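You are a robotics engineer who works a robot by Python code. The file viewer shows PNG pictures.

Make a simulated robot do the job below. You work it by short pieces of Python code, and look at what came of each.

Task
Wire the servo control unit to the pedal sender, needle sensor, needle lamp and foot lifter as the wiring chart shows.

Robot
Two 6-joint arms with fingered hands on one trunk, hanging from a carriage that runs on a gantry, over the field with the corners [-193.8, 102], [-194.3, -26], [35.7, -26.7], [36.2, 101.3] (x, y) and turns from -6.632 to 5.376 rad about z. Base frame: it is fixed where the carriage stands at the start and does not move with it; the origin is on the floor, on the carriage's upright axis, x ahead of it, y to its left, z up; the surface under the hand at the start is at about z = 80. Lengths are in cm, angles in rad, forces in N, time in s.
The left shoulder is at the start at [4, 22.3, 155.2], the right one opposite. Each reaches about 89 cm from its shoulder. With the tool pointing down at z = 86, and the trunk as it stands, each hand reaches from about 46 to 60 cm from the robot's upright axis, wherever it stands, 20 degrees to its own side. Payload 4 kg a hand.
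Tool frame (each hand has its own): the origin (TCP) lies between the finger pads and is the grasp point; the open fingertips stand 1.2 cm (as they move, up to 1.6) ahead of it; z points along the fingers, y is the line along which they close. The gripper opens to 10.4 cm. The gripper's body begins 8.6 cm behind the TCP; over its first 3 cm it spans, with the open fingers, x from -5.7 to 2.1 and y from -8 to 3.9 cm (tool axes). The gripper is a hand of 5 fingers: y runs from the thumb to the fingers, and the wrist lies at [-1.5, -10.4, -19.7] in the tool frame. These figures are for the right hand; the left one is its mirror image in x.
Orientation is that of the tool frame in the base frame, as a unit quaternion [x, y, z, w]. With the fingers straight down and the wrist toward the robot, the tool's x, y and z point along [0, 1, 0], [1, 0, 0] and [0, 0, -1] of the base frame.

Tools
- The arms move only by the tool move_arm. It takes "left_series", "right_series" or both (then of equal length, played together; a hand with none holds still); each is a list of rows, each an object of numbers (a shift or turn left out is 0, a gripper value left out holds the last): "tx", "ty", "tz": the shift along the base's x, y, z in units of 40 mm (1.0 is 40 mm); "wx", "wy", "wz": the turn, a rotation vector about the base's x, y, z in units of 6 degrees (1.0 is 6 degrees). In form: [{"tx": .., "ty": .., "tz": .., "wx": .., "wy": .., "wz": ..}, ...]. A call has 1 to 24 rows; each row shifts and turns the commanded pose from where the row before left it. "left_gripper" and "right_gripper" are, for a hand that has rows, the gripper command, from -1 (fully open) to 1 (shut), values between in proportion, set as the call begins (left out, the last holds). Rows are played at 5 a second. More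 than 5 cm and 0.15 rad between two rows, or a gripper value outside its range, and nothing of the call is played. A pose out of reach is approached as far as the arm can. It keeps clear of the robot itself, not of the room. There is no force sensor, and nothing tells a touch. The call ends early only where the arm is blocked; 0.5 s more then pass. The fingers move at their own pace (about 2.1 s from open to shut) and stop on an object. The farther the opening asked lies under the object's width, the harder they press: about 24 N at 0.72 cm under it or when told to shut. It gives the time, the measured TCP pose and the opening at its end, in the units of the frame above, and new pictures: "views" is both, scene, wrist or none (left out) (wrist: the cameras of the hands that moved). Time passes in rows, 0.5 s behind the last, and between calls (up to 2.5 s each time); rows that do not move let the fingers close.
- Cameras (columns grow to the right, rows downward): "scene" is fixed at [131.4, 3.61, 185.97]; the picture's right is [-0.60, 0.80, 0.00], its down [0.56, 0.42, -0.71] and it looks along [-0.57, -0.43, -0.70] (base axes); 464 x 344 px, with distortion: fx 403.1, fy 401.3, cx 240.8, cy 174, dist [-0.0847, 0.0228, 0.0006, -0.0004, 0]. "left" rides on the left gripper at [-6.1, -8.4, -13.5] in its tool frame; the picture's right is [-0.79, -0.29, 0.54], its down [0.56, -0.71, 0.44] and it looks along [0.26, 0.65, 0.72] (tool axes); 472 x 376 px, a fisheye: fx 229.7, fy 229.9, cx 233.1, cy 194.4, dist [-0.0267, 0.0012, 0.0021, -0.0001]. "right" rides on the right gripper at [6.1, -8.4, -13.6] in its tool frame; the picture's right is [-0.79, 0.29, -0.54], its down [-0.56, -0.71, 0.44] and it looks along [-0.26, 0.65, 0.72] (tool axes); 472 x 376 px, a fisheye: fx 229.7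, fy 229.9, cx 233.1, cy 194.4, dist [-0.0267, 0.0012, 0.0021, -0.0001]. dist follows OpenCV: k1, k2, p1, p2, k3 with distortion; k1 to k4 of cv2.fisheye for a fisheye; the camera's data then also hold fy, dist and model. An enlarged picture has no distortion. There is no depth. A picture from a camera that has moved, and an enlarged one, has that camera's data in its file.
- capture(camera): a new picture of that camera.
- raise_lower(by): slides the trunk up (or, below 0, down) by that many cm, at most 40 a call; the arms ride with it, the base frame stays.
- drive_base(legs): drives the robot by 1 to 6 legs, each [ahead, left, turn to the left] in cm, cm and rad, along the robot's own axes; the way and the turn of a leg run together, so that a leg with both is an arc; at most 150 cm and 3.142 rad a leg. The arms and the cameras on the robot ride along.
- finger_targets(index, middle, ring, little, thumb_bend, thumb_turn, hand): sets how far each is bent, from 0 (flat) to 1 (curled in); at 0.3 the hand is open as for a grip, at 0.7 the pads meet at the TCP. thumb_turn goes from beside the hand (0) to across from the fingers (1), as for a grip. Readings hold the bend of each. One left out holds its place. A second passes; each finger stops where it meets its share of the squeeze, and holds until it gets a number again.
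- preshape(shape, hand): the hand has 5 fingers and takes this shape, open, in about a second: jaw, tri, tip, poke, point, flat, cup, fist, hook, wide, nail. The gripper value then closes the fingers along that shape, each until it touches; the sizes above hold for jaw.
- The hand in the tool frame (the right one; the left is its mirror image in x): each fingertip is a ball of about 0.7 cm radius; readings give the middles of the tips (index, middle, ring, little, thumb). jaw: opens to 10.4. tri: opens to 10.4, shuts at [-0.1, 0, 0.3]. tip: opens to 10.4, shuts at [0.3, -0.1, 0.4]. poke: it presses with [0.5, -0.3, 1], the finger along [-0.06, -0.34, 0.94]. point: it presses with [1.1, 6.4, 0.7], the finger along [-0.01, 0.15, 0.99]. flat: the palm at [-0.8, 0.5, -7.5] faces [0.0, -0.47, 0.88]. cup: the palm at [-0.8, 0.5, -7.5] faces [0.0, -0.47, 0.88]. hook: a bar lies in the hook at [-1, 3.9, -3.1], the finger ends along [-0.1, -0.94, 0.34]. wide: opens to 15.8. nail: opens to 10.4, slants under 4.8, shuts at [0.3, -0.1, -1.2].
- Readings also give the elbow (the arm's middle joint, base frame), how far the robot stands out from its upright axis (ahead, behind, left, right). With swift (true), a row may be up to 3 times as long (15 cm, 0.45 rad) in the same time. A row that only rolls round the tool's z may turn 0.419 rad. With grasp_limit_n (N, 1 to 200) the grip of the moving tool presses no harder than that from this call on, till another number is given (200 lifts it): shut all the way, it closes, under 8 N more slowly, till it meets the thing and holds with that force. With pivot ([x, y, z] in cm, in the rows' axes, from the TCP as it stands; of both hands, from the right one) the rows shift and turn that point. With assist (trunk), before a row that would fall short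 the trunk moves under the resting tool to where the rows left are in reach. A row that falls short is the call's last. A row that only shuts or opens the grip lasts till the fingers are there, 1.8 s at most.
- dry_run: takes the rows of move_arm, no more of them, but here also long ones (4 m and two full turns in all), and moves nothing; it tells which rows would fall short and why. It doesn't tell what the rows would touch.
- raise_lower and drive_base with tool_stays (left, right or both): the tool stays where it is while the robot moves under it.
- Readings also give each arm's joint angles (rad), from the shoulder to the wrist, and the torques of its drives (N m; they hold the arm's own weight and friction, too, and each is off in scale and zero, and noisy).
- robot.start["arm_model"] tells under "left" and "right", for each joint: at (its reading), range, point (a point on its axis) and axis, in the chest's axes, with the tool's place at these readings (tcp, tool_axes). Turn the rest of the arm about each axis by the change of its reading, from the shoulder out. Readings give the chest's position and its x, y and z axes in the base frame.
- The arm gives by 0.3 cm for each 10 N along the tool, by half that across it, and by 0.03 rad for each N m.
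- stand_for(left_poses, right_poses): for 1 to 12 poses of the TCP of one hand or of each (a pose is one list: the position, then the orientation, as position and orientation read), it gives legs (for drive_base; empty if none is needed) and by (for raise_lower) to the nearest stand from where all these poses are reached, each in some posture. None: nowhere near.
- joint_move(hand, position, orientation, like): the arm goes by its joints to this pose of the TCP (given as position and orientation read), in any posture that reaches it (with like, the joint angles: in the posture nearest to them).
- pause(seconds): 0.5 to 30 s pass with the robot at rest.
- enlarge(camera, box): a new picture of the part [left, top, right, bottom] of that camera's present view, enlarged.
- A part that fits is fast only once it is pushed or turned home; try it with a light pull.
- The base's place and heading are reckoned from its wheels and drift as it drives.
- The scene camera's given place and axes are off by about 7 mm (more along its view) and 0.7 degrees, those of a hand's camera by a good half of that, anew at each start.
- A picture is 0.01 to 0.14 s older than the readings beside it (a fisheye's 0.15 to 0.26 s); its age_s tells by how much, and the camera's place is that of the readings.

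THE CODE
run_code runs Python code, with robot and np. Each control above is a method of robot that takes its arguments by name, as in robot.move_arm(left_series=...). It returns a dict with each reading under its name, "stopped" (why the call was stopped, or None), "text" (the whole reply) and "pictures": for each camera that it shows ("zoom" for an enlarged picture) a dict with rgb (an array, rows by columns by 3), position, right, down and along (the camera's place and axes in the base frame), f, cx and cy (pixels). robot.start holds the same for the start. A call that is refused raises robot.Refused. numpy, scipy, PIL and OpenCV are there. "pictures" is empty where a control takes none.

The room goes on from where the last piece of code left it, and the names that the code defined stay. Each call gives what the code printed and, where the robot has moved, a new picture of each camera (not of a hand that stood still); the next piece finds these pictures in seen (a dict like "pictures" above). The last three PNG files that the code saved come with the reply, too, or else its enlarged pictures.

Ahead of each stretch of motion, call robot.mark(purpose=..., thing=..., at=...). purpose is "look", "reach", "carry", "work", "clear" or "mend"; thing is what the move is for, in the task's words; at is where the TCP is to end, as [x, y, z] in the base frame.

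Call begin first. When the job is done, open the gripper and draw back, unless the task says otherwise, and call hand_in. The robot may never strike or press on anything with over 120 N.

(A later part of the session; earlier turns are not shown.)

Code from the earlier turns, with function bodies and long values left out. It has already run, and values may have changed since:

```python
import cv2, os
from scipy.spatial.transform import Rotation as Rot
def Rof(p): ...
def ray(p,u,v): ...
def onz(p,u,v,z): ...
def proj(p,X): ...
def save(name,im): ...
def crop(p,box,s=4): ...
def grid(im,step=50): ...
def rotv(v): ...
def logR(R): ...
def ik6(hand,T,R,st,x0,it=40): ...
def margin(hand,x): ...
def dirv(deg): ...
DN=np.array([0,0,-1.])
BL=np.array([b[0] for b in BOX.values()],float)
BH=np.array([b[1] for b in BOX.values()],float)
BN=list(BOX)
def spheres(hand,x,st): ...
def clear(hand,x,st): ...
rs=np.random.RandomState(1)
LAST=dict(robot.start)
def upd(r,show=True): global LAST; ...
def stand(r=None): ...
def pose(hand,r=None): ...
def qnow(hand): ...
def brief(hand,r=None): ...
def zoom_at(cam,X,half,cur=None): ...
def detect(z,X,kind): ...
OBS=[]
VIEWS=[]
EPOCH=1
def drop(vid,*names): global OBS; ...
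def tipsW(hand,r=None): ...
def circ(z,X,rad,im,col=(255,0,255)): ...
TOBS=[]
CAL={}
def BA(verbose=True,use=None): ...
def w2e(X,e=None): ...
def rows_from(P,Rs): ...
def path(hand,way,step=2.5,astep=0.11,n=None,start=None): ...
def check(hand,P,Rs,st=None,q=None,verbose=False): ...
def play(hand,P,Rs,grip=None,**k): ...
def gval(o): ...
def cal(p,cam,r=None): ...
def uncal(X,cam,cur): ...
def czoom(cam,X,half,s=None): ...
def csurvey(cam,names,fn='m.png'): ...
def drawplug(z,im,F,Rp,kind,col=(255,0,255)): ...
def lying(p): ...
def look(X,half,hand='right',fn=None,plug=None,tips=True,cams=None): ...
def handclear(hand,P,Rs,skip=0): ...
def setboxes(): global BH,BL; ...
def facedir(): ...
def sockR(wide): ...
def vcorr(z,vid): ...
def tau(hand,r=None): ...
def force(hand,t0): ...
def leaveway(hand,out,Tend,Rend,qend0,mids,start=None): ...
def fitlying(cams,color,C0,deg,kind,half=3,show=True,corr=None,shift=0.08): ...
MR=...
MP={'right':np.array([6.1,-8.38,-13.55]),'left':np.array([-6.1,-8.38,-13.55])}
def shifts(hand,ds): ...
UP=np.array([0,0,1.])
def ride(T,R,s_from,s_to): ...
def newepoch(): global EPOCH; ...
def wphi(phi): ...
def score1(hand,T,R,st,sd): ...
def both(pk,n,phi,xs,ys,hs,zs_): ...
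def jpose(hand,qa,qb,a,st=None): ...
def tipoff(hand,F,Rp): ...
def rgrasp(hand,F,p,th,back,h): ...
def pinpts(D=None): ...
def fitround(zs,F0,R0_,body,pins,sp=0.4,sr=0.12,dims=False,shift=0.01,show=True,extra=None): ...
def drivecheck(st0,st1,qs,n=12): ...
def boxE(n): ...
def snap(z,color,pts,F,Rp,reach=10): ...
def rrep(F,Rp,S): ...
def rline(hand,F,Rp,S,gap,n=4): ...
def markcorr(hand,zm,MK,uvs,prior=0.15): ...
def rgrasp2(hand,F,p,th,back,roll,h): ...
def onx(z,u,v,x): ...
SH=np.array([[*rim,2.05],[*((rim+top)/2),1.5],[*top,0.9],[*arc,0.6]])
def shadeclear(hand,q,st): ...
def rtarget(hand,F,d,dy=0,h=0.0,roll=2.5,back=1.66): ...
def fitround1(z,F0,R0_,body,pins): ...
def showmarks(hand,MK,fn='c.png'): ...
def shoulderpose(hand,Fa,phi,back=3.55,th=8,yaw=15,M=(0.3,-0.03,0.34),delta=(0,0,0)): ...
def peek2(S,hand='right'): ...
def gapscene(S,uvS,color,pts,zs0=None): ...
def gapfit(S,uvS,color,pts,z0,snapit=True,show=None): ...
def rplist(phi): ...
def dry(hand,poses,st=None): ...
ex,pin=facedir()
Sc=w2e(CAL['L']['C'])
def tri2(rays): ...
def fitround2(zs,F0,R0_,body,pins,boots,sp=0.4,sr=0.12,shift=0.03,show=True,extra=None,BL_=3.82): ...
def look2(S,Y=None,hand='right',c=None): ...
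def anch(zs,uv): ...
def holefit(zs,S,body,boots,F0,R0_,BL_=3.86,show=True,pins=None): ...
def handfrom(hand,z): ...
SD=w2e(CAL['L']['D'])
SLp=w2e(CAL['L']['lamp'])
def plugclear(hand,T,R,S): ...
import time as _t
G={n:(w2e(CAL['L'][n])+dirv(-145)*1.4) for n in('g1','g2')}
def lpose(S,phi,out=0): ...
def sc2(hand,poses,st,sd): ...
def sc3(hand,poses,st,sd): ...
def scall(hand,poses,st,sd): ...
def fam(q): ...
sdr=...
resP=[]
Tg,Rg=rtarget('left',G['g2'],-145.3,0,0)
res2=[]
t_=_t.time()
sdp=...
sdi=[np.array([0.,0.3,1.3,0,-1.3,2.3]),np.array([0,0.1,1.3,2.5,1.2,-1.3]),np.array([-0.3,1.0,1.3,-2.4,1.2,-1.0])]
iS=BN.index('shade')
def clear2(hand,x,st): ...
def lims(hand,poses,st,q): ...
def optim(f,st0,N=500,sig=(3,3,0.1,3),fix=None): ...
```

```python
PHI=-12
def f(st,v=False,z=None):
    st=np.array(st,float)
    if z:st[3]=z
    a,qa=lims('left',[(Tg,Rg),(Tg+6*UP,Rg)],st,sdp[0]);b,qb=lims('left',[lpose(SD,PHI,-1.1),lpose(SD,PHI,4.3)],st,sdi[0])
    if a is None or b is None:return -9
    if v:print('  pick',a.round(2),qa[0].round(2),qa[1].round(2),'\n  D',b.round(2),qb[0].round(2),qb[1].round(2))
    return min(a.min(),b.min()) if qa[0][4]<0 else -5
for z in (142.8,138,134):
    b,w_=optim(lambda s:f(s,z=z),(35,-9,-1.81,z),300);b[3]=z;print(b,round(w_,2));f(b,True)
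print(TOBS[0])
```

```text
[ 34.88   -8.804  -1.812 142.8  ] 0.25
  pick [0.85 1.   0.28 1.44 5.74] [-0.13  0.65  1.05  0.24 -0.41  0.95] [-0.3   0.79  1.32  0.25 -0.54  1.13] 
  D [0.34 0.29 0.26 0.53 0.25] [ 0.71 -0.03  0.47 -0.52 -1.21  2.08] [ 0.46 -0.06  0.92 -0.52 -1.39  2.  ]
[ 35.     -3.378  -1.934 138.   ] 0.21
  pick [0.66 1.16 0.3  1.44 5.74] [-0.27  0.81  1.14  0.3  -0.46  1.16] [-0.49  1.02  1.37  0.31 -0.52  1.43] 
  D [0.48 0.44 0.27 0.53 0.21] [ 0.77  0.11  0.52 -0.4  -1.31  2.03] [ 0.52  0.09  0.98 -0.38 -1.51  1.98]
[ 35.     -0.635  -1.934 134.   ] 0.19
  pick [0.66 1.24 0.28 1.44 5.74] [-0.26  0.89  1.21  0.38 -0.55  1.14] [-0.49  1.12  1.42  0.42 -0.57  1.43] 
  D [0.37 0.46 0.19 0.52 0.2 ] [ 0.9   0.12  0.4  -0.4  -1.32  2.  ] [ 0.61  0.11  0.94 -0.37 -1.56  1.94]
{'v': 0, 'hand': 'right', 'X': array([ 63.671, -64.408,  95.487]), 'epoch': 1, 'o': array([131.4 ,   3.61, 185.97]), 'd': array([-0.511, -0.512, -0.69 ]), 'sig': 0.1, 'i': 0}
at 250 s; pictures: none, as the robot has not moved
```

```python
PHI=-13;ST=(35,-9.6,-1.8,stand()[3]);f(ST,True);s0=stand()
def downR(bear,tilt=0):
    y=dirv(bear);R=np.c_[np.cross(y,DN),y,DN];return rotv(np.cross(y,UP)*np.radians(tilt))@R
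def camview(hand,T,R,X):
    p=dict(robot.start['pictures'][hand]);T0,R0_=pose(hand,robot.start)
    Rm=R@R0_.T;p['position']=T+Rm@(p['position']-T0)
    for k in('right','down','along'):p[k]=Rm@p[k]
    return p['position'].round(1),proj(p,X).round(0)
for Tp,bear in [((2,-46,100),-60),((4,-48,101),-65),((6,-50,102),-70),((0,-48,100),-70)]:
    Tp=np.array(Tp,float);Rk=downR(bear)
    q,s=ik6('right',Tp,Rk,ST,np.array([0,0.2,1.8,0,-1.2,-0.5]))
    print(Tp,bear,q,round(s,1),camview('right',Tp,Rk,np.array([SD,SLp,SD-4*pin])),ride(Tp,Rk,ST,s0)[0])
Tg,Rg=rtarget('left',G['g2'],-145.3,0,0);Thl,Rhl=ride(Tg+6*UP,Rg,ST,s0);print(Thl,ik6('left',Thl,Rhl,s0,sdp[0]))
print(camview('left',Tg+6*UP,Rg,np.array([SD,SLp,w2e(CAL['L']['lA']),G['g1'],G['g2'],w2e(CAL['L']['ns']),w2e(CAL['L']['ped'])])))
ims=[]
for p in (robot.start['pictures']['left'],robot.capture(camera='left')['pictures']['left']):
    im=p['rgb'].copy()
    for X in (Thl,Thl+[0,12,0],Thl+[12,0,0]):
        for Y,c in ((X,(255,0,0)),(X*[1,1,0],(0,255,0))):
            if (Y-p['position'])@p['along']>0:
                u=proj(p,Y)[0];cv2.circle(im,(int(u[0]),int(u[1])),3,c,-1)
    ims.append(cv2.resize(im,None,fx=1.5,fy=1.5))
save('a.png',np.hstack(ims))
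```

```text
pick [0.84 0.99 0.28 1.44 5.74] [-0.15  0.64  1.07  0.22 -0.41  0.97] [-0.31  0.78  1.34  0.24 -0.55  1.14] 
  D [0.33 0.28 0.31 0.54 0.26] [ 0.68 -0.04  0.55 -0.5  -1.24  2.06] [ 0.43 -0.07  0.95 -0.51 -1.39  1.98]
[  2. -46. 100.] -60 [-0.02   0.198  2.118  0.593 -1.542 -0.543] 7.2 (array([  3.2, -35.8, 113.6]), array([[176.,  45.],
       [207.,  84.],
       [165.,  44.]])) [ 71.649 -33.525 100.   ]
[  4. -48. 101.] -65 [ 0.032  0.047  2.107  0.421 -1.592 -0.526] 7.4 (array([  6.1, -38. , 114.6]), array([[156.,  46.],
       [190.,  86.],
       [143.,  46.]])) [ 73.635 -31.511 101.   ]
[  6. -50. 102.] -70 [ 0.08  -0.099  2.082  0.247 -1.612 -0.517] 7.6 (array([  9. , -40.2, 115.6]), array([[135.,  49.],
       [173.,  91.],
       [122.,  51.]])) [ 75.621 -29.497 102.   ]
[  0. -48. 100.] -70 [ 0.015  0.185  2.065  0.493 -1.485 -0.418] 7.7 (array([  3. , -38.2, 113.6]), array([[134.,  32.],
       [168.,  68.],
       [121.,  33.]])) [ 73.663 -35.511 100.   ]
[85.005 53.951 87.323] (array([-0.309,  0.782,  1.342,  0.237, -0.547,  1.138]), np.float64(5.449136473021263))
(array([ 80.7, -55. , 101.2]), array([[534., 117.],
       [-98., 255.],
       [454.,  86.],
       [263., 227.],
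       [277., 259.],
       [303., 113.],
       [184., 134.]]))
at 250 s; pictures: a.png
```

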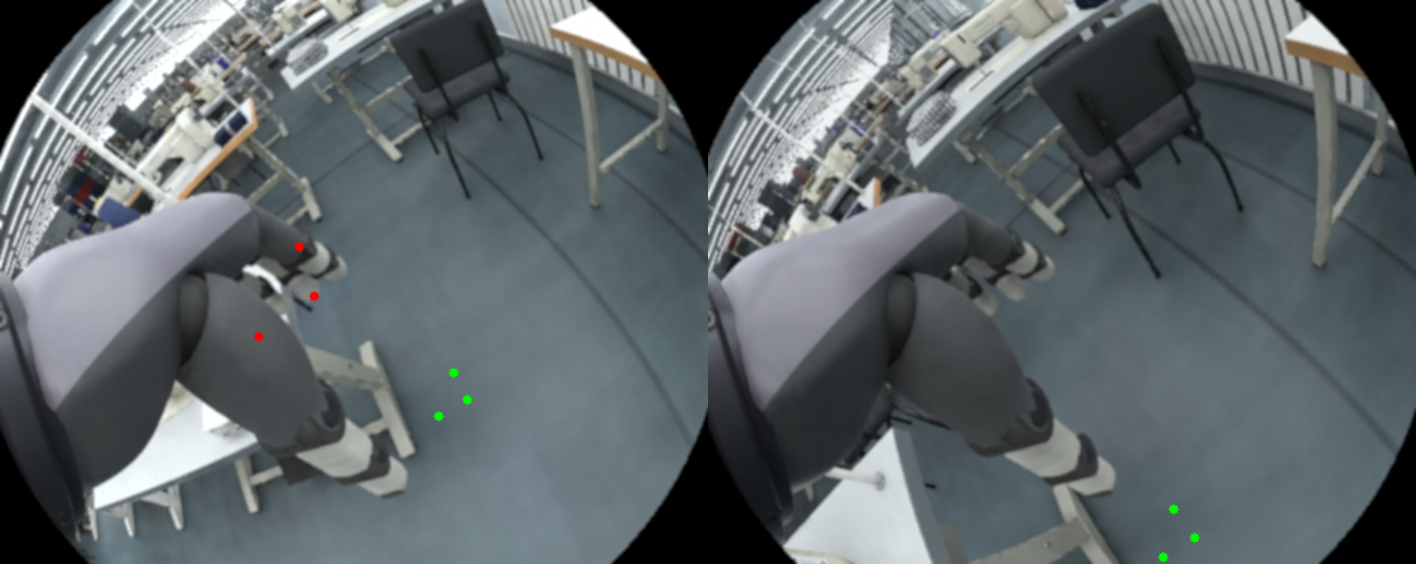

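```python
pl=robot.capture(camera='left')['pictures']['left'];print('other table',onz(pl,125,285,75).round(0),onz(pl,143,370,75).round(0))
Tp,Rk=np.array([4,-48,101.]),downR(-65);Tpr,Rpr=ride(Tp,Rk,ST,s0);qp=np.array([0.032,0.047,2.107,0.421,-1.592,-0.526])
w=wphi(42)
wayR=leaveway('right',-3.0*w-2.2*pin,Tpr,Rpr,qp,[(0.22,(56.5,-62,93.5)),(0.6,(64,-45,99))])
PR,RR=path('right',wayR,step=3.2,astep=0.14);check('right',PR,RR);print([h[0] for h in handclear('right',PR,RR)])
N=len(PR)-1
qa=qnow('left');qb=ik6('left',Thl,Rhl,s0,sdp[0])[0]
PL,RL=path('left',[jpose('left',qa,qb,0.5),(Thl,Rhl)],n=N);check('left',PL,RL);print(PL[::4].round(0))
print(max(np.linalg.norm(logR(RR[i+1]@RR[i].T)) for i in range(N)),np.linalg.norm(np.diff(PR,axis=0),axis=1).max())
drivecheck(s0,ST,{'right':qp,'left':qb},n=9)
```

```text
other table [130.  68.  75.] [105.  71.  75.]
rows 35 margin 0.05 sv 2.6 clear 5.0 ctl max dq 0.16 end q [ 0.032  0.047  2.107  0.421 -1.592 -0.526]
[0.6, 1.6, 2.6, 3.4, 4.0, 4.5, 5.0, 5.5, 6.1, 6.8, 7.6, 8.7, 9.9, 11.2, 12.7, 14.3, 15.6, 16.1, 16.7, 17.1, 17.6, 18.0, 18.5, 19.0, 19.5, 20.0, 20.5, 21.0, 21.5, 21.8, 22.1, 22.3, 22.5, 22.7, 22.7, 22.8]
rows 35 margin 0.76 sv 5.4 clear 60.1 table max dq 0.04 end q [-0.309  0.782  1.342  0.238 -0.547  1.138]
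[[102.  27.  96.]
 [101.  30.  94.]
 [ 99.  32.  92.]
 [ 97.  36.  90.]
 [ 95.  39.  89.]
 [ 93.  43.  88.]
 [ 91.  46.  88.]
 [ 88.  50.  87.]
 [ 86.  52.  87.]]
0.1338410458974497 1.8899653136709493
right
   ([74.0, -32.0, 101.0], 22.6, 'table', 22.8, 'table')
   ([67.0, -40.0, 101.0], 22.5, 'table', 22.8, 'table')
   ([59.0, -46.0, 101.0], 22.5, 'table', 22.8, 'table')
   ([50.0, -51.0, 101.0], 18.8, 'shade', 19.7, 'shade')
   ([40.0, -54.0, 101.0], 16.6, 'shade', 10.8, 'shade')
   ([31.0, -55.0, 101.0], 18.2, 'shade', 8.8, 'shade')
   ([21.0, -55.0, 101.0], 22.5, 'washer', 14.8, 'shade')
   ([12.0, -52.0, 101.0], 22.8, 'washer', 19.8, 'coil')
   ([4.0, -48.0, 101.0], 22.6, 'washer', 15.7, 'washer')
left
   ([85.0, 54.0, 87.0], 73.5, 'table', 76.8, 'table')
   ([95.0, 42.0, 87.0], 65.0, 'table', 66.4, 'table')
   ([102.0, 28.0, 87.0], 55.1, 'table', 54.8, 'table')
   ([107.0, 13.0, 87.0], 44.4, 'table', 42.7, 'table')
   ([109.0, -2.0, 87.0], 33.7, 'table', 27.4, 'table')
   ([108.0, -18.0, 87.0], 24.0, 'table', 13.6, 'table')
   ([105.0, -33.0, 87.0], 17.9, 'table', 9.1, 'table')
   ([98.0, -47.0, 87.0], 17.5, 'table', 9.1, 'table')
   ([89.0, -60.0, 87.0], 17.5, 'table', 9.1, 'table')
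at 250 s; pictures: none, as the robot has not moved
```

```python
T,R=pose('right');T1=T-2.8*w-2.4*pin;R1=rotv([0,0,0.05])@R
qa_=ik6('right',T1,R1,s0,qnow('right'))[0];print(qa_)
wayR=[(T1,R1)]+[jpose('right',qa_,qp,a) for a in (0.2,0.4,0.6,0.8,1.0)]
PR,RR=path('right',wayR,step=3.4,astep=0.152);check('right',PR,RR);print([h[0] for h in handclear('right',PR,RR)]);print(PR[::3].round(0))
print(min(shadeclear('right',ik6('right',T_,R_,s0,qa_+(qp-qa_)*i/len(PR))[0],s0)[0] for i,(T_,R_) in enumerate(zip(PR,RR))))
PR=np.r_[PR[:1],PR];RR=np.r_[RR[:1],RR];N=len(PR)-1
print(N,max(np.linalg.norm(logR(RR[i+1]@RR[i].T)) for i in range(N)),np.linalg.norm(np.diff(PR,axis=0),axis=1).max())
PL,RL=path('left',[jpose('left',qa,qb,0.5),(Thl,Rhl)],n=N)
r=robot.dry_run(right_series=rows_from(PR[::2],RR[::2]),left_series=rows_from(PL[::2],RL[::2]));print(r['text'][:500])
```

```text
[-0.194  0.845  1.38   0.759 -1.13   2.907]
rows 32 margin 0.10 sv 7.3 clear 5.0 ctl max dq 0.14 end q [ 0.032  0.047  2.107  0.421 -1.592 -0.526]
[0.6, 1.6, 2.8, 3.7, 4.6, 5.6, 6.2, 5.9, 5.8, 5.7, 5.8, 6.0, 6.3, 6.7, 7.1, 7.6, 8.2, 8.9, 9.6, 10.5, 11.3, 12.3, 13.3, 14.4, 15.5, 16.5, 17.6, 18.7, 19.6, 20.5, 21.4, 22.2, 22.8]
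[[ 58. -74.  86.]
 [ 56. -70.  88.]
 [ 59. -65.  87.]
 [ 63. -59.  87.]
 [ 65. -53.  88.]
 [ 67. -47.  89.]
 [ 69. -42.  91.]
 [ 70. -38.  93.]
 [ 71. -35.  95.]
 [ 72. -33.  98.]
 [ 73. -32. 100.]]
11.7
33 0.14482346924969505 2.38285895501758
every row is in reach
left fingertips at the last pose, as now bent (base frame): [[90.8, 55.8, 87.5], [89.8, 57.6, 87.1], [88.6, 59.4, 87.2], [86.7, 61.3, 88.7], [80.6, 50.2, 86.9]]
right fingertips at the last pose, as now bent (base frame): [[73.9, -30.6, 100.1], [74.5, -32.1, 99.9], [74.0, -34.4, 106.8], [74.3, -36.0, 107.2], [72.2, -31.9, 100.2]]
at 250 s; pictures: scene
```

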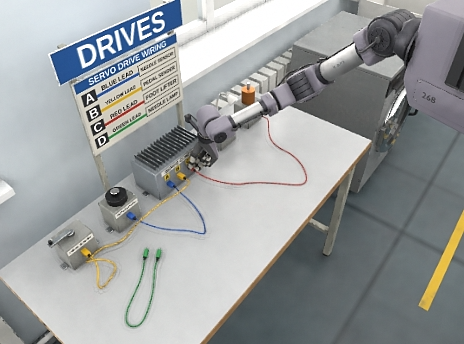

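```python
wayR=[(T1,R1)]+[(jpose('right',qa_,qp,a)[0]+dz*UP,jpose('right',qa_,qp,a)[1]) for a,dz in ((0.2,3.0),(0.4,4.0),(0.6,3.5),(0.8,2.0),(1.0,0))]
PR,RR=path('right',wayR,step=3.4,astep=0.152);check('right',PR,RR)
PR=np.r_[PR[:1],PR];RR=np.r_[RR[:1],RR];N=len(PR)-1
PL,RL=path('left',[jpose('left',qa,qb,0.5),(Thl,Rhl)],n=N)
def play2(PR,RR,PL,RL,gr=None,gl=None):
    a,b=rows_from(PR,RR),rows_from(PL,RL);n=int(np.ceil(len(a)/np.ceil(len(a)/24)))
    for i in range(0,len(a),n):
        k=dict(right_series=a[i:i+n],left_series=b[i:i+n])
        if gr is not None:k['right_gripper']=float(gr)
        if gl is not None:k['left_gripper']=float(gl)
        r=upd(robot.move_arm(**k))
        if r['stopped'] or 'out of reach' in r['text']:print([l for l in r['text'].split('\n') if 'reach' in l]);break
    return r
robot.mark(purpose='clear',thing='red plug in socket C',at=Tpr.round(1).tolist())
upd(robot.preshape(shape='tri',hand='left'))
play2(PR,RR,PL,RL,gval(2.2),gval(2.2))
brief('right');brief('left')
z=czoom('scene',Sc-2.2*pin,2.6,2);im=z['rgb'].copy();drawplug(z,im,Sc,sockR(UP),'round');save('a.png',grid(im))
```

```text
rows 32 margin 0.10 sv 7.3 clear 5.0 ctl max dq 0.14 end q [ 0.032  0.047  2.107  0.42  -1.592 -0.526]
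t 258.0 pos [73.54, -31.2, 100.9] open 2.23 q [ 0.03   0.033  2.107  0.407 -1.592 -0.525] chest [34.95, -0.6, 142.88] stopped None
 tips [[0.71, 1.73, 0.35], [-0.97, 1.88, 0.38], [-2.67, -0.76, -5.59], [-4.26, -1.06, -6.17], [-0.03, -1.94, 0.27]] bend [0.62, 0.61, 0.95, 0.96, 0.62, 1.0] tau [10.29, -0.07, 0.84, 6.22, -0.27, 0.95, -0.05]
t 258.0 pos [85.09, 54.16, 87.34] open 2.05 q [-0.302  0.782  1.337  0.244 -0.548  1.122] chest [34.95, -0.6, 142.88] stopped None
 tips [[-0.69, 1.8, 0.45], [0.98, 1.85, 0.37], [2.6, -0.68, -5.55], [4.24, -1.06, -6.2], [-0.02, -1.91, 0.3]] bend [0.61, 0.62, 0.95, 0.96, 0.62, 1.0] tau [4.01, 14.93, -0.4, 4.03, -0.57, 0.48, 0.09]
at 258 s; pictures: scene, right, left, a.png
```

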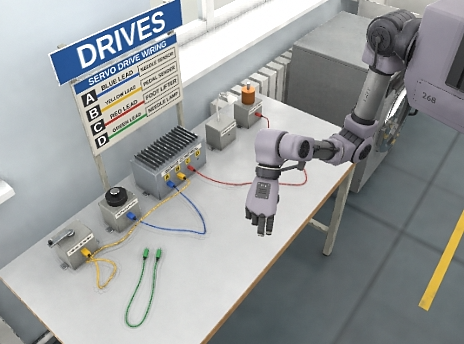

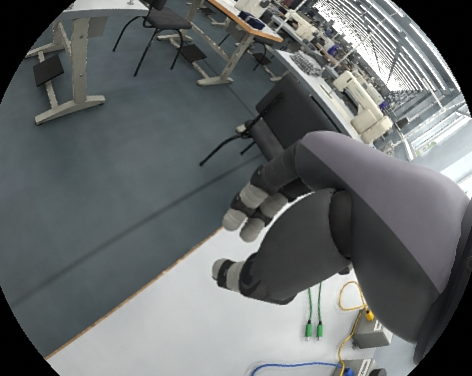

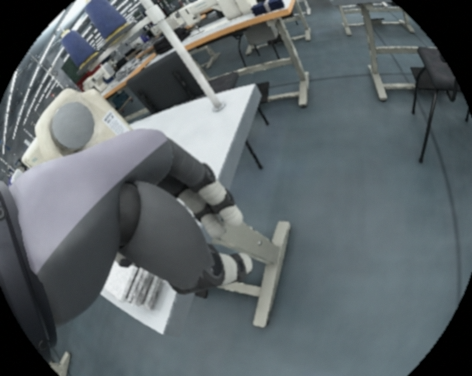

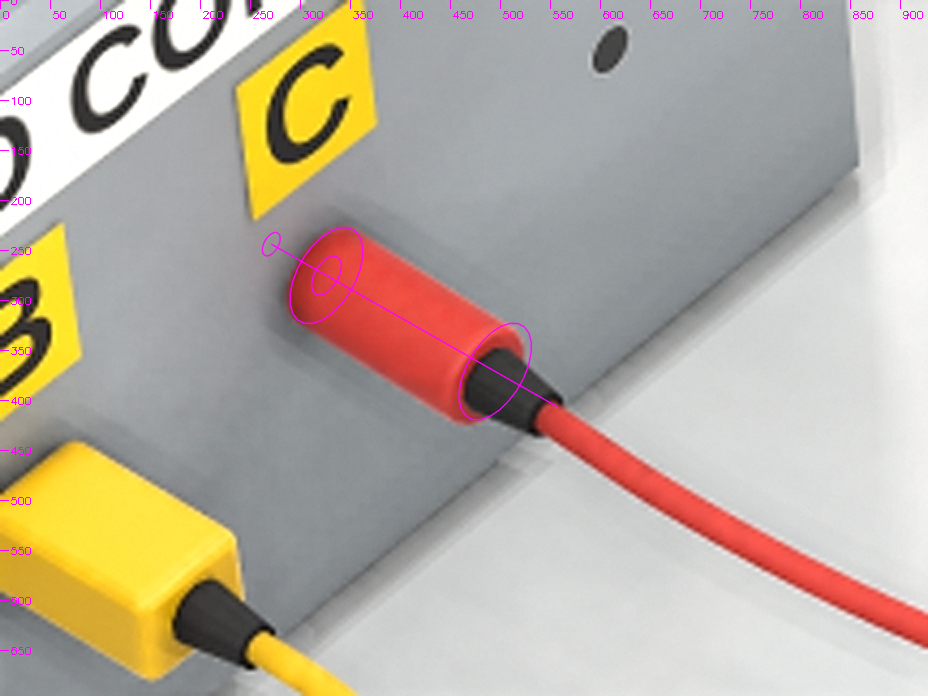

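```python
def drive2(x,y,h,n=2,**k):
    s=stand();r0=LAST['robot x, y, heading'];t=(h-s[2])/n;legs=[]
    for i in range(n):
        d=rotv([0,0,-(s[2]+i*t)])[:2,:2]@np.array([x-s[0],y-s[1]])/n
        V=np.eye(2) if abs(t)<1e-4 else np.array([[np.sin(t)/t,-(1-np.cos(t))/t],[(1-np.cos(t))/t,np.sin(t)/t]])
        a=np.linalg.solve(V,d);legs.append([float(a[0]),float(a[1]),float(t)])
    print(np.round(legs,2));r=upd(robot.drive_base(legs=legs,**k));newepoch();print(stand(),r['robot x, y, heading']);return r
robot.mark(purpose='reach',thing='first green plug',at=(Tg+6*UP).round(1).tolist())
drive2(*ST[:3]);upd(robot.pause(seconds=0.5));brief('left');brief('right')
vr=csurvey('right',['D','lamp','lA','lB','lC','lD'],'a.png')
vl=csurvey('left',['g1','g2','lA'],'b.png')
```

```text
[[ 2.69 -3.75 -0.79]
 [ 4.56 -0.73 -0.79]]
(34.86, -9.75, -1.8120397723854547, 142.77) [35.12, -9.72, -1.811]
t 263.1 pos [88.79, -60.92, 87.29] open 2.05 q [-0.302  0.782  1.335  0.244 -0.548  1.122] chest [34.85, -9.76, 142.77] stopped None
 tips [[-0.69, 1.8, 0.45], [0.98, 1.85, 0.37], [2.6, -0.68, -5.55], [4.24, -1.06, -6.2], [-0.02, -1.91, 0.3]] bend [0.61, 0.62, 0.95, 0.96, 0.62, 1.0] tau [3.96, 14.86, -0.32, 3.81, -0.59, 0.47, 0.09]
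t 263.1 pos [3.89, -47.78, 100.94] open 2.23 q [ 0.03   0.033  2.107  0.408 -1.592 -0.524] chest [34.85, -9.76, 142.77] stopped None
 tips [[0.71, 1.73, 0.35], [-0.97, 1.88, 0.38], [-2.67, -0.76, -5.59], [-4.26, -1.06, -6.17], [-0.03, -1.94, 0.27]] bend [0.62, 0.61, 0.95, 0.96, 0.62, 1.0] tau [10.63, -0.77, 0.93, 6.02, -0.31, 0.84, -0.07]
at 263 s; pictures: scene, right, left, a.png, b.png
```

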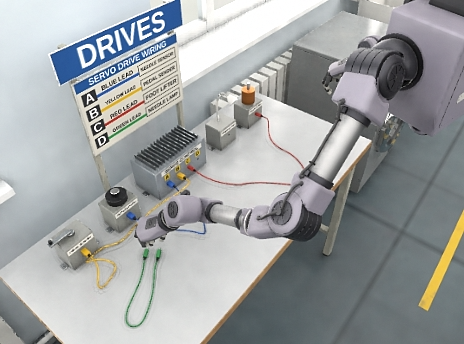

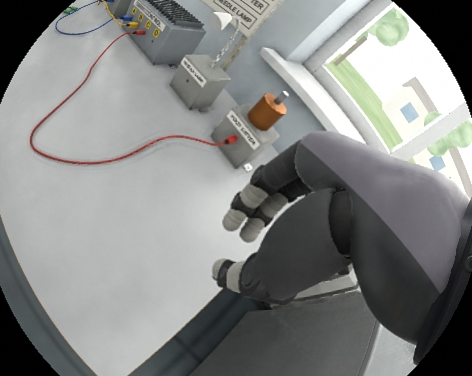

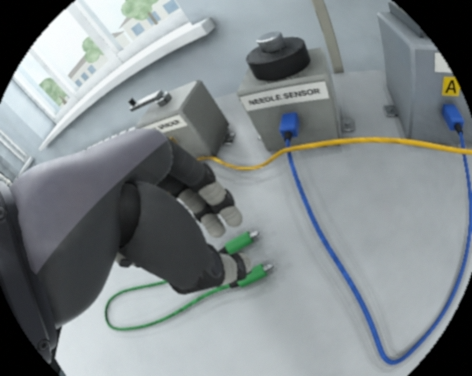

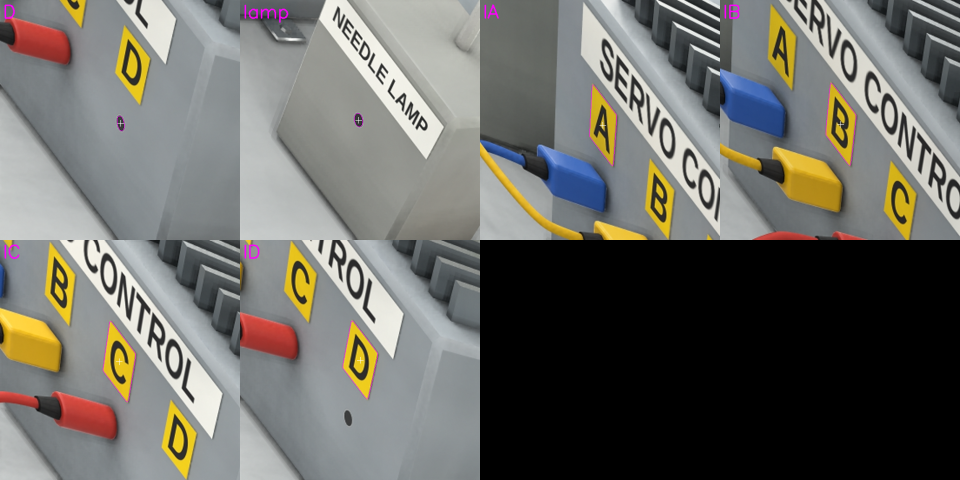

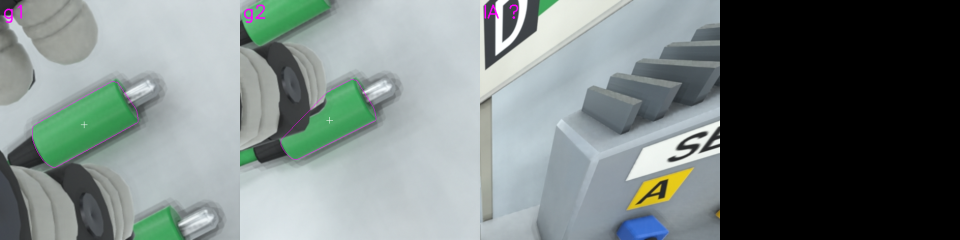

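```python
drop(vl,'g2')
print([ (o['v'],VIEWS[o['v']]['cam'],o['hand'],o['i'],o['sig']) for o in TOBS])
cur=robot.capture(camera='left')['pictures']['left']
zA=robot.enlarge(camera='left',box=[430,67,470,107])['pictures']['zoom'];XA=uncal(w2e(CAL['L']['lA']),'left',cur);print(proj(zA,XA),proj(cur,XA));b=detect(zA,XA,'yl');print(b and b[:2])
im=zA['rgb'].copy()
if b:cv2.polylines(im,[b[2]],True,(255,0,255),1)
save('c.png',grid(im))
tw=tipsW('left');zt=[]
for cam,fn in(('left','a.png'),('scene','b.png')):
    cu=robot.capture(camera=cam)['pictures'][cam];z=zoom_at(cam,uncal(tw[[0,1,4]].mean(0),cam,cu),3.3,cu);z=crop(z,[0,0,z['rgb'].shape[1],z['rgb'].shape[0]],2);zt.append(z);zc=cal(z,cam);im=z['rgb'].copy()
    for i in(0,1,4):circ(zc,tw[i],0.7,im,(0,200,200));print(cam,i,proj(zc,tw[i]).round(0))
    save(fn,grid(im))
```

```text
[(0, 'scene', 'right', 0, 0.1), (0, 'scene', 'right', 4, 0.2), (1, 'right', 'right', 0, 0.1), (1, 'right', 'right', 4, 0.3), (0, 'scene', 'right', 0, 0.12), (0, 'scene', 'right', 4, 0.15), (3, 'right', 'right', 0, 0.1), (3, 'right', 'right', 4, 0.2)]
[[354.262 387.798]] [[453.514  86.719]]
None
left 0 [[512. 269.]]
left 1 [[334. 373.]]
left 4 [[591. 750.]]
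scene 0 [[359. 271.]]
scene 1 [[319. 413.]]
scene 4 [[709. 351.]]
at 263 s; pictures: c.png, a.png, b.png
```

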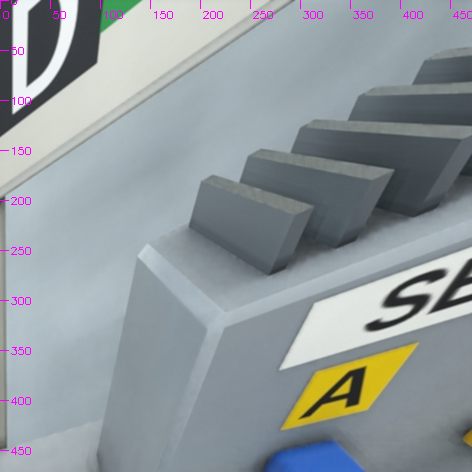

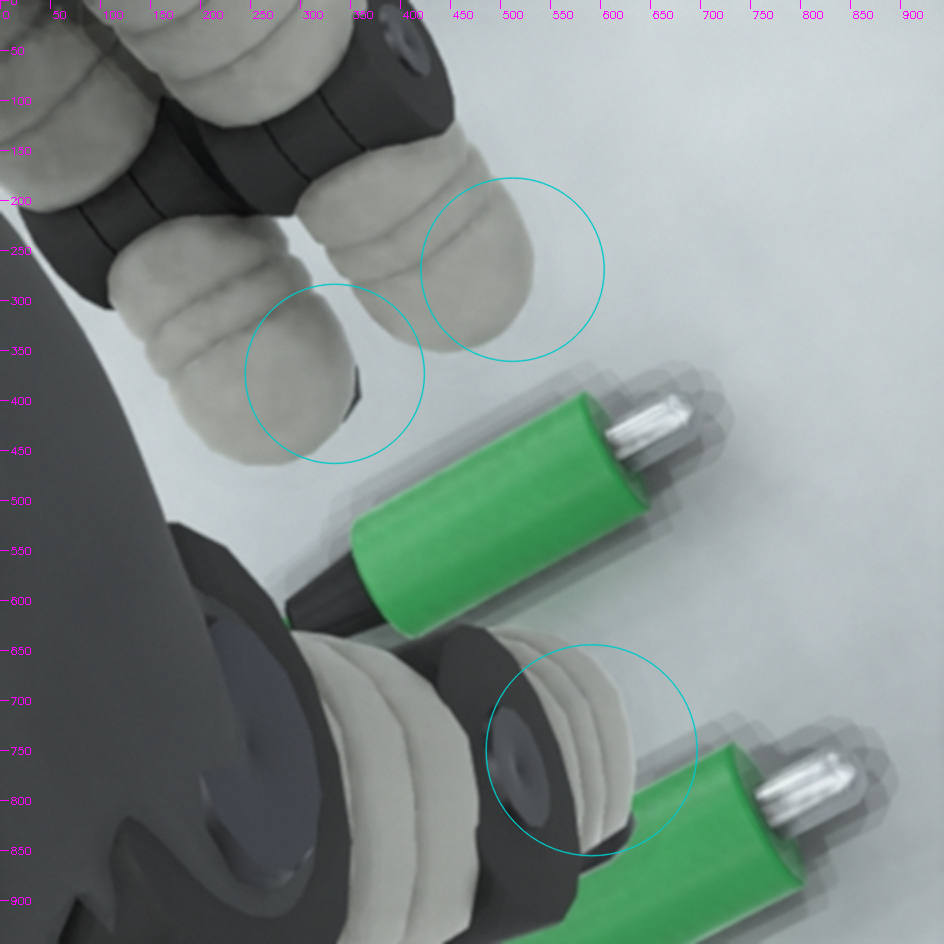

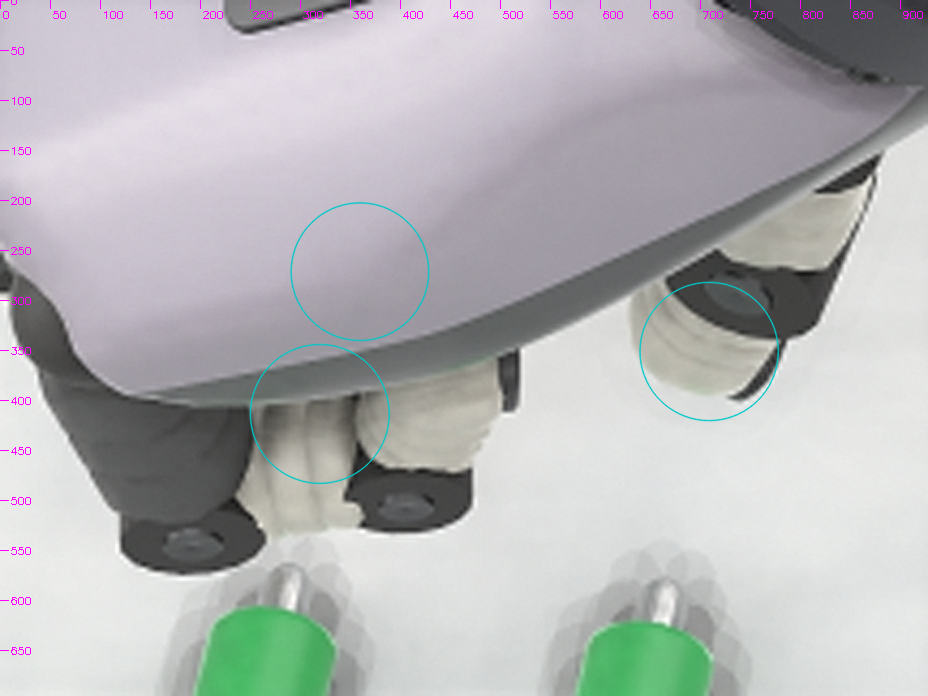

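```python
o,d=ray(zA,345.5,389.5);OBS.append(dict(v=vl,n='lA',o=o,d=d,sig=0.05))
T,R=pose('left');tm=np.array([[-0.67,1.78,0.42],[0.98,1.86,0.39],[0.0,-1.94,0.3]])
for i,X,uv,sg in zip((0,1,4),T+tm@R.T,((443,262),(265,376),(519,733)),(0.05,0.05,0.08)):
    o,d=ray(zt[0],*uv);TOBS.append(dict(v=vl,hand='left',X=X,epoch=EPOCH,o=o,d=d,sig=sg,i=i))
BA(1);setboxes();ex,pin=facedir();print(ex,pin)
SD=w2e(CAL['L']['D']);Sc=w2e(CAL['L']['C']);SLp0=SLp;SLp=w2e(CAL['L']['lamp']);SH[:,:3]+=SLp-SLp0;print(SD,SLp,CAL['V'][vl],CAL['V'][vr])
G2,dg2=fitlying(['scene','left'],'green',w2e(CAL['L']['g2']),-145.3,'round',corr=lambda z:vcorr(z,vl))
```

```text
cost 52.8 worst [(3, 'tip4', 0.212), (1, 'tip4', 0.169), (17, 'tip4', 0.164), (0, 'tip0', 0.15), (0, 'g2', 0.129), (0, 'g1', 0.124), (1, 'tip0', 0.093), (0, 'tip4', 0.092)]
scene [-0.102 -0.258 -0.635] [-0.06   0.614  0.265] sd [0.26  0.373 0.252] [0.109 0.073 0.171]
right [-0.106  0.803  0.744] [ 0.342  0.076 -0.227] sd [0.043 0.054 0.058] [0.07  0.053 0.094]
left [-0.104  0.093  0.622] [-0.113 -0.159 -0.473] sd [0.122 0.097 0.106] [0.241 0.25  0.188]
drift [-0.047  0.024  0.001] sd [0.221 0.187 0.003]
table 80.14 +- 0.06 socket z 85.44
[ 1.    -0.003  0.   ] [-0.003 -1.     0.   ]
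[ 52.771 -75.786  85.436] [ 34.572 -75.719  85.437] [-0.01  -0.011 -0.018  0.     0.     0.   ] [ 0.009  0.01  -0.001  0.    -0.     0.001]
fit F [ 88.435 -60.668  80.791] axis [-0.822 -0.569  0.   ] wide [0. 0. 1.] drot [ 0. -0. -0.] sd [0.06 0.06 0.03] [0.6 0.4 0.3] shift [-0.01  0.02  0.03 -0.  ] inl [0.81, 0.46] 
front [ 88.435 -60.668  80.791] yaw -145.3
at 263 s; pictures: f0.png, f1.png
```

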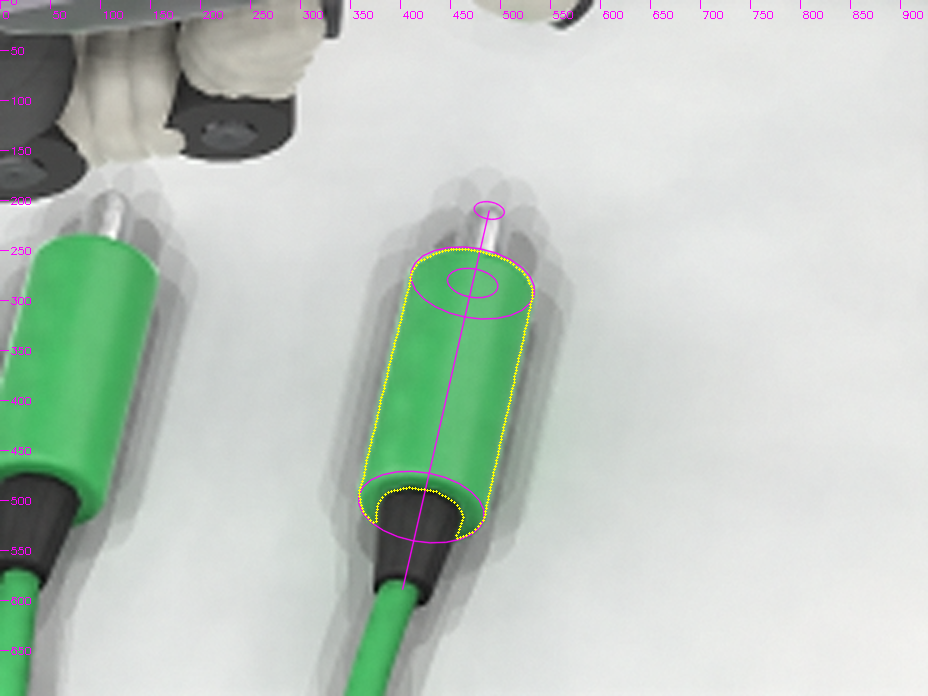

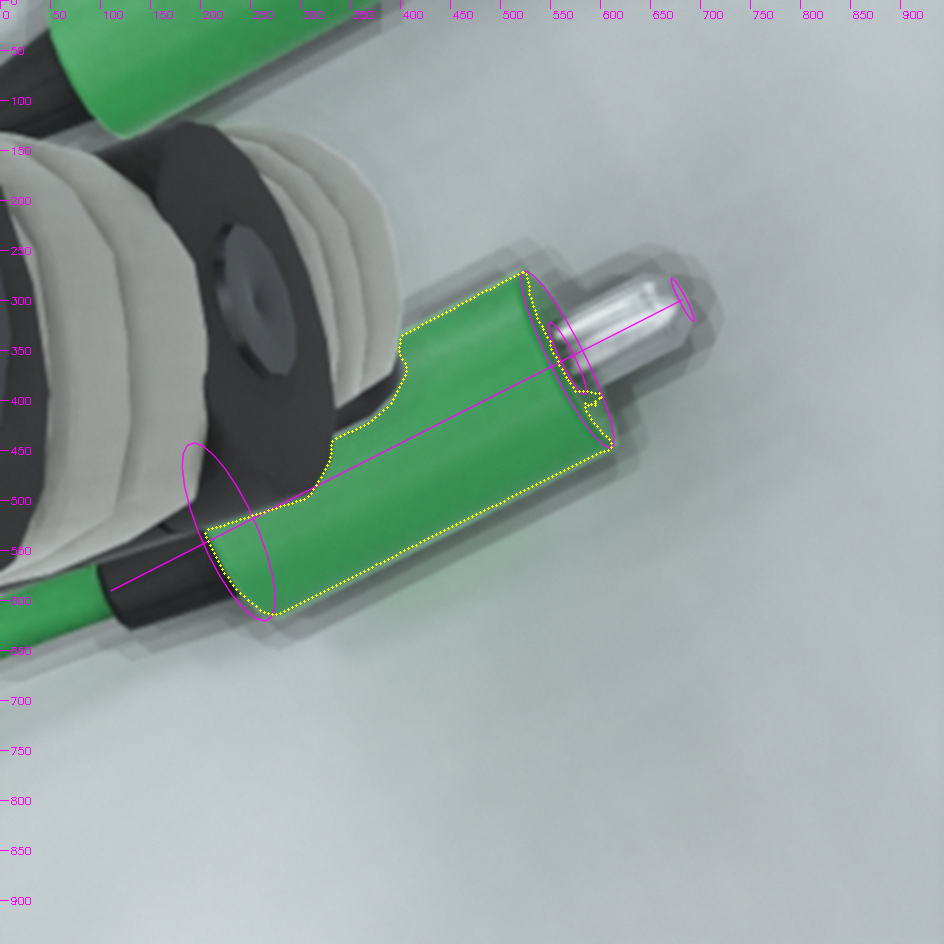

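```python
Tg,Rg=rtarget('left',G2,dg2,0,0.0)
robot.mark(purpose='reach',thing='first green plug',at=Tg.round(1).tolist())
P,Rs=path('left',[(Tg+2.6*UP,Rg),(Tg+0.45*UP,Rg)],step=1.6,astep=0.06);check('left',P,Rs)
P=np.r_[P,P[-1:],P[-1:],P[-1:]];Rs=np.r_[Rs,Rs[-1:],Rs[-1:],Rs[-1:]]
play('left',P,Rs);brief('left');t0=tau('left')
T,R=pose('left');print(T-Tg,np.degrees(logR(R@Rg.T)))
zz=look(G2-dirv(dg2)*1.4,2.6,hand='left',plug=(G2,lying(dirv(dg2)),'round'))
Fh,dh=fitlying(['left'],'green',G2-dirv(dg2)*1.4,dg2,'round',show=False,shift=0.005)
print('in hand',R.T@(Fh-T),R.T@dirv(dh))
```

```text
rows 5 margin 0.85 sv 4.2 clear 12.0 table max dq 0.06 end q [-0.194  0.669  1.098  0.228 -0.406  1.008]
t 264.8 pos [89.64, -59.69, 81.95] open 2.05 q [-0.197  0.668  1.105  0.22  -0.415  1.011] chest [34.84, -9.75, 142.77] stopped None
 tips [[-0.69, 1.8, 0.45], [0.98, 1.85, 0.37], [2.6, -0.68, -5.55], [4.24, -1.06, -6.2], [-0.02, -1.91, 0.3]] bend [0.61, 0.62, 0.95, 0.96, 0.62, 1.0] tau [4.22, 13.93, -0.22, 3.89, -0.59, 0.63, 0.16]
[-0.122  0.041  0.625] [ 0.238 -0.182 -0.091]
fit F [ 88.211 -60.626  80.79 ] axis [-0.811 -0.585  0.   ] wide [ 0. -0.  1.] drot [-0.  -0.   1.2] sd [0.03 0.03 0.03] [0.6 0.4 0.7] shift [0. 0.] inl [0.45] 
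front [ 88.211 -60.626  80.79 ] yaw -144.2
in hand [-1.537 -0.089  1.377] [-0.991  0.022  0.135]
at 265 s; pictures: scene, left, v_scene.png, v_left.png
```

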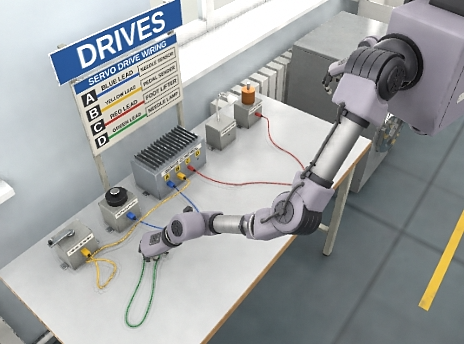

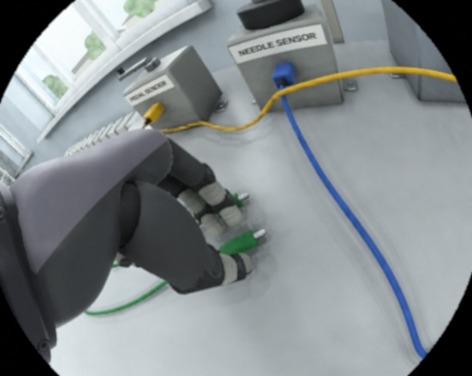

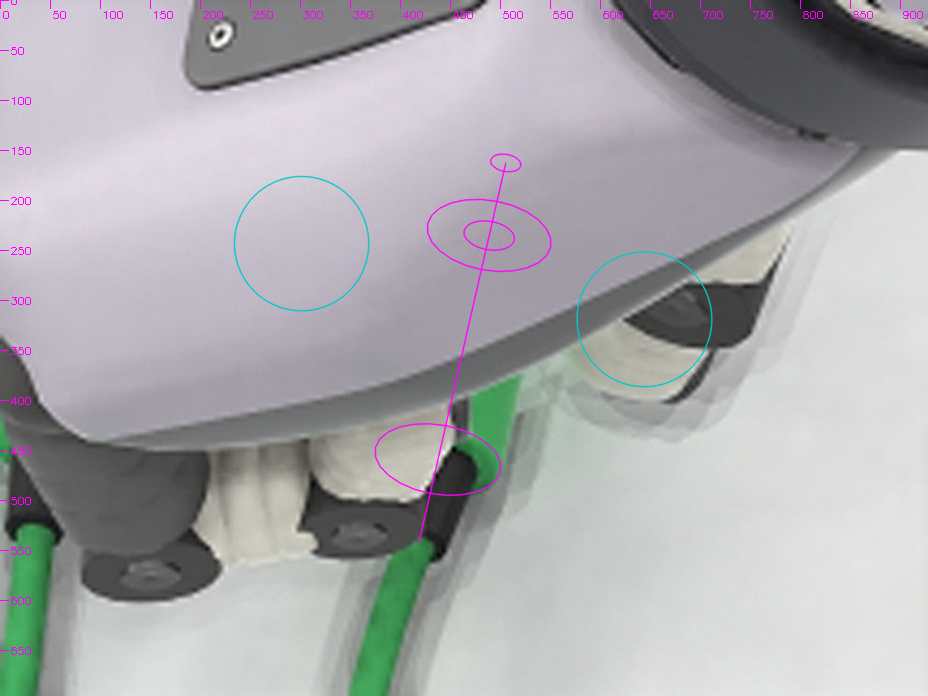

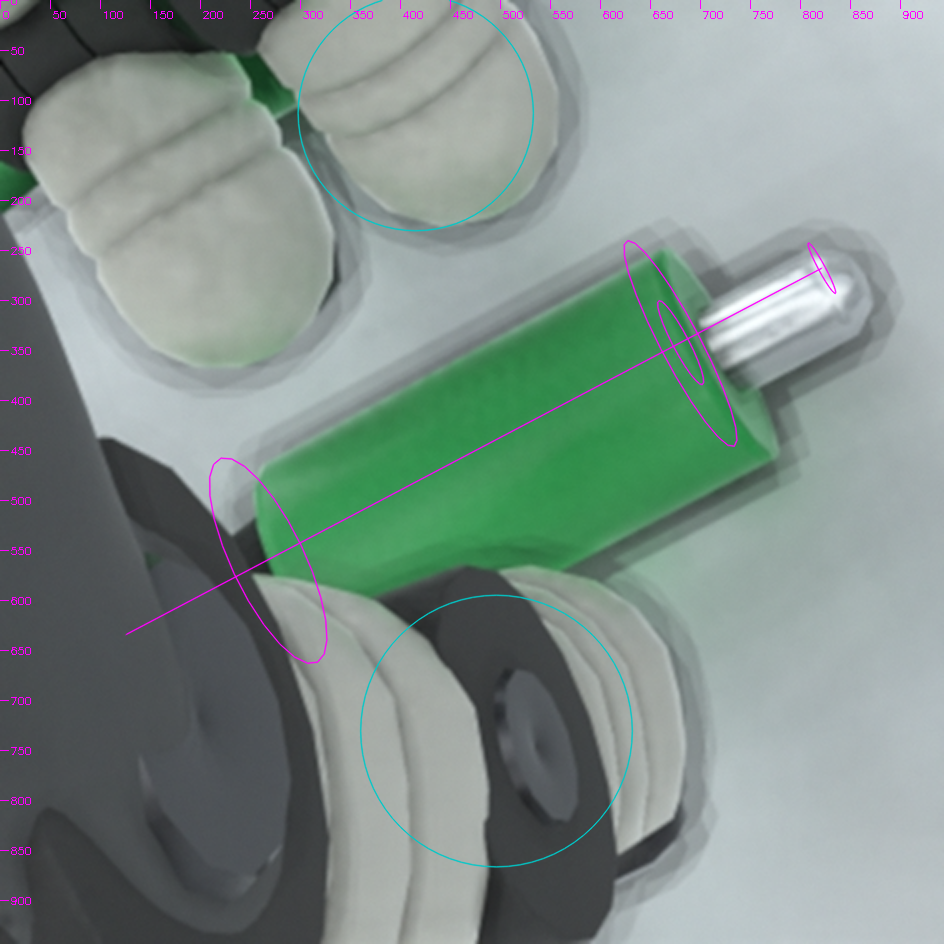

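```python
def campose(hand):
    c=robot.capture(camera=hand)['pictures'][hand];R=Rot.from_matrix(Rof(c).T@MR[hand]).as_matrix();return c['position']-R@MP[hand],R
Tc,Rc_=campose('left');print(Tc-T,np.degrees(logR(Rc_@R.T)))
print(MP,CAL['C']['left'])
z=zz['left']
for X,uv in zip(tm,((443,110),(218,255),(538,702))):
    o,d=ray(z,*uv);o=Rc_.T@(o-Tc);d=Rc_.T@d;print(X,(o+d*((X-o)@d)).round(2))
print('in hand',Rc_.T@(Fh-Tc),Rc_.T@dirv(dh))
cur=robot.capture(camera='left')['pictures']['left'];print(cur['position'],T+R@MP['left'])
# earlier picture
z0=zt[0];V0=VIEWS[vl];print(z0['position'],V0['T']+V0['R']@MP['left'])
```

```text
[-0.028 -0.191 -0.113] [-0.01  -0.049  0.01 ]
{'right': array([  6.1 ,  -8.38, -13.55]), 'left': array([ -6.1 ,  -8.38, -13.55])} (array([-0.104,  0.093,  0.622]), array([-0.002, -0.003, -0.008]))
[-0.67  1.78  0.42] [-0.68  1.69  0.49]
[0.98 1.86 0.39] [1.05 1.7  0.47]
[ 0.   -1.94  0.3 ] [-0.1  -1.94  0.35]
in hand [-1.423 -0.227  1.24 ] [-0.991  0.022  0.135]
[ 81.03 -54.89  95.71] [ 81.071 -54.699  95.832]
[ 80.34 -55.9  101.18] [ 80.292 -55.779 101.16 ]
at 265 s; pictures: none, as the robot has not moved
```

```python
d=-0.13*R[:,1]-0.04*dirv(dg2)-0.75*UP
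shifts('left',[d*0.55,d*0.45,0*d,0*d,0*d]);brief('left');force('left',t0)
def inhand(hand,color,F,deg):
    Tc,Rc_=campose(hand);z=czoom(hand,F-dirv(deg)*1.4,2.6,2);save('v.png',grid(z['rgb']))
    Fh,dh=fitlying([hand],color,F-dirv(deg)*1.4,deg,'round',show=False,shift=0.005);print('in hand',Rc_.T@(Fh-Tc),Rc_.T@dirv(dh),'z',Tc[2],pose(hand)[0][2]);return z
z=inhand('left','green',G2,dg2)
```

```text
t 265.9 pos [89.73, -59.71, 81.28] open 2.06 q [-0.183  0.656  1.08   0.218 -0.401  0.995] chest [34.87, -9.76, 142.77] stopped None
 tips [[-0.69, 1.8, 0.45], [0.98, 1.85, 0.37], [2.6, -0.68, -5.55], [4.24, -1.06, -6.2], [-0.02, -1.91, 0.3]] bend [0.61, 0.62, 0.95, 0.96, 0.62, 1.0] tau [4.1, 13.51, -0.34, 3.27, -0.2, 0.37, 0.04]
force by the hand (ex,in,up) N [ 1.3  2.  -3.7]
fit F [ 88.329 -60.497  80.789] axis [-0.816 -0.578  0.   ] wide [0. 0. 1.] drot [ 0.  -0.   0.6] sd [0.04 0.03 0.03] [0.6 0.4 0.6] shift [0. 0.] inl [0.57] 
front [ 88.329 -60.497  80.789] yaw -144.7
in hand [-1.455 -0.085  0.659] [-0.991  0.014  0.133] z 81.25154666317385 81.28
at 266 s; pictures: scene, left, v.png
```

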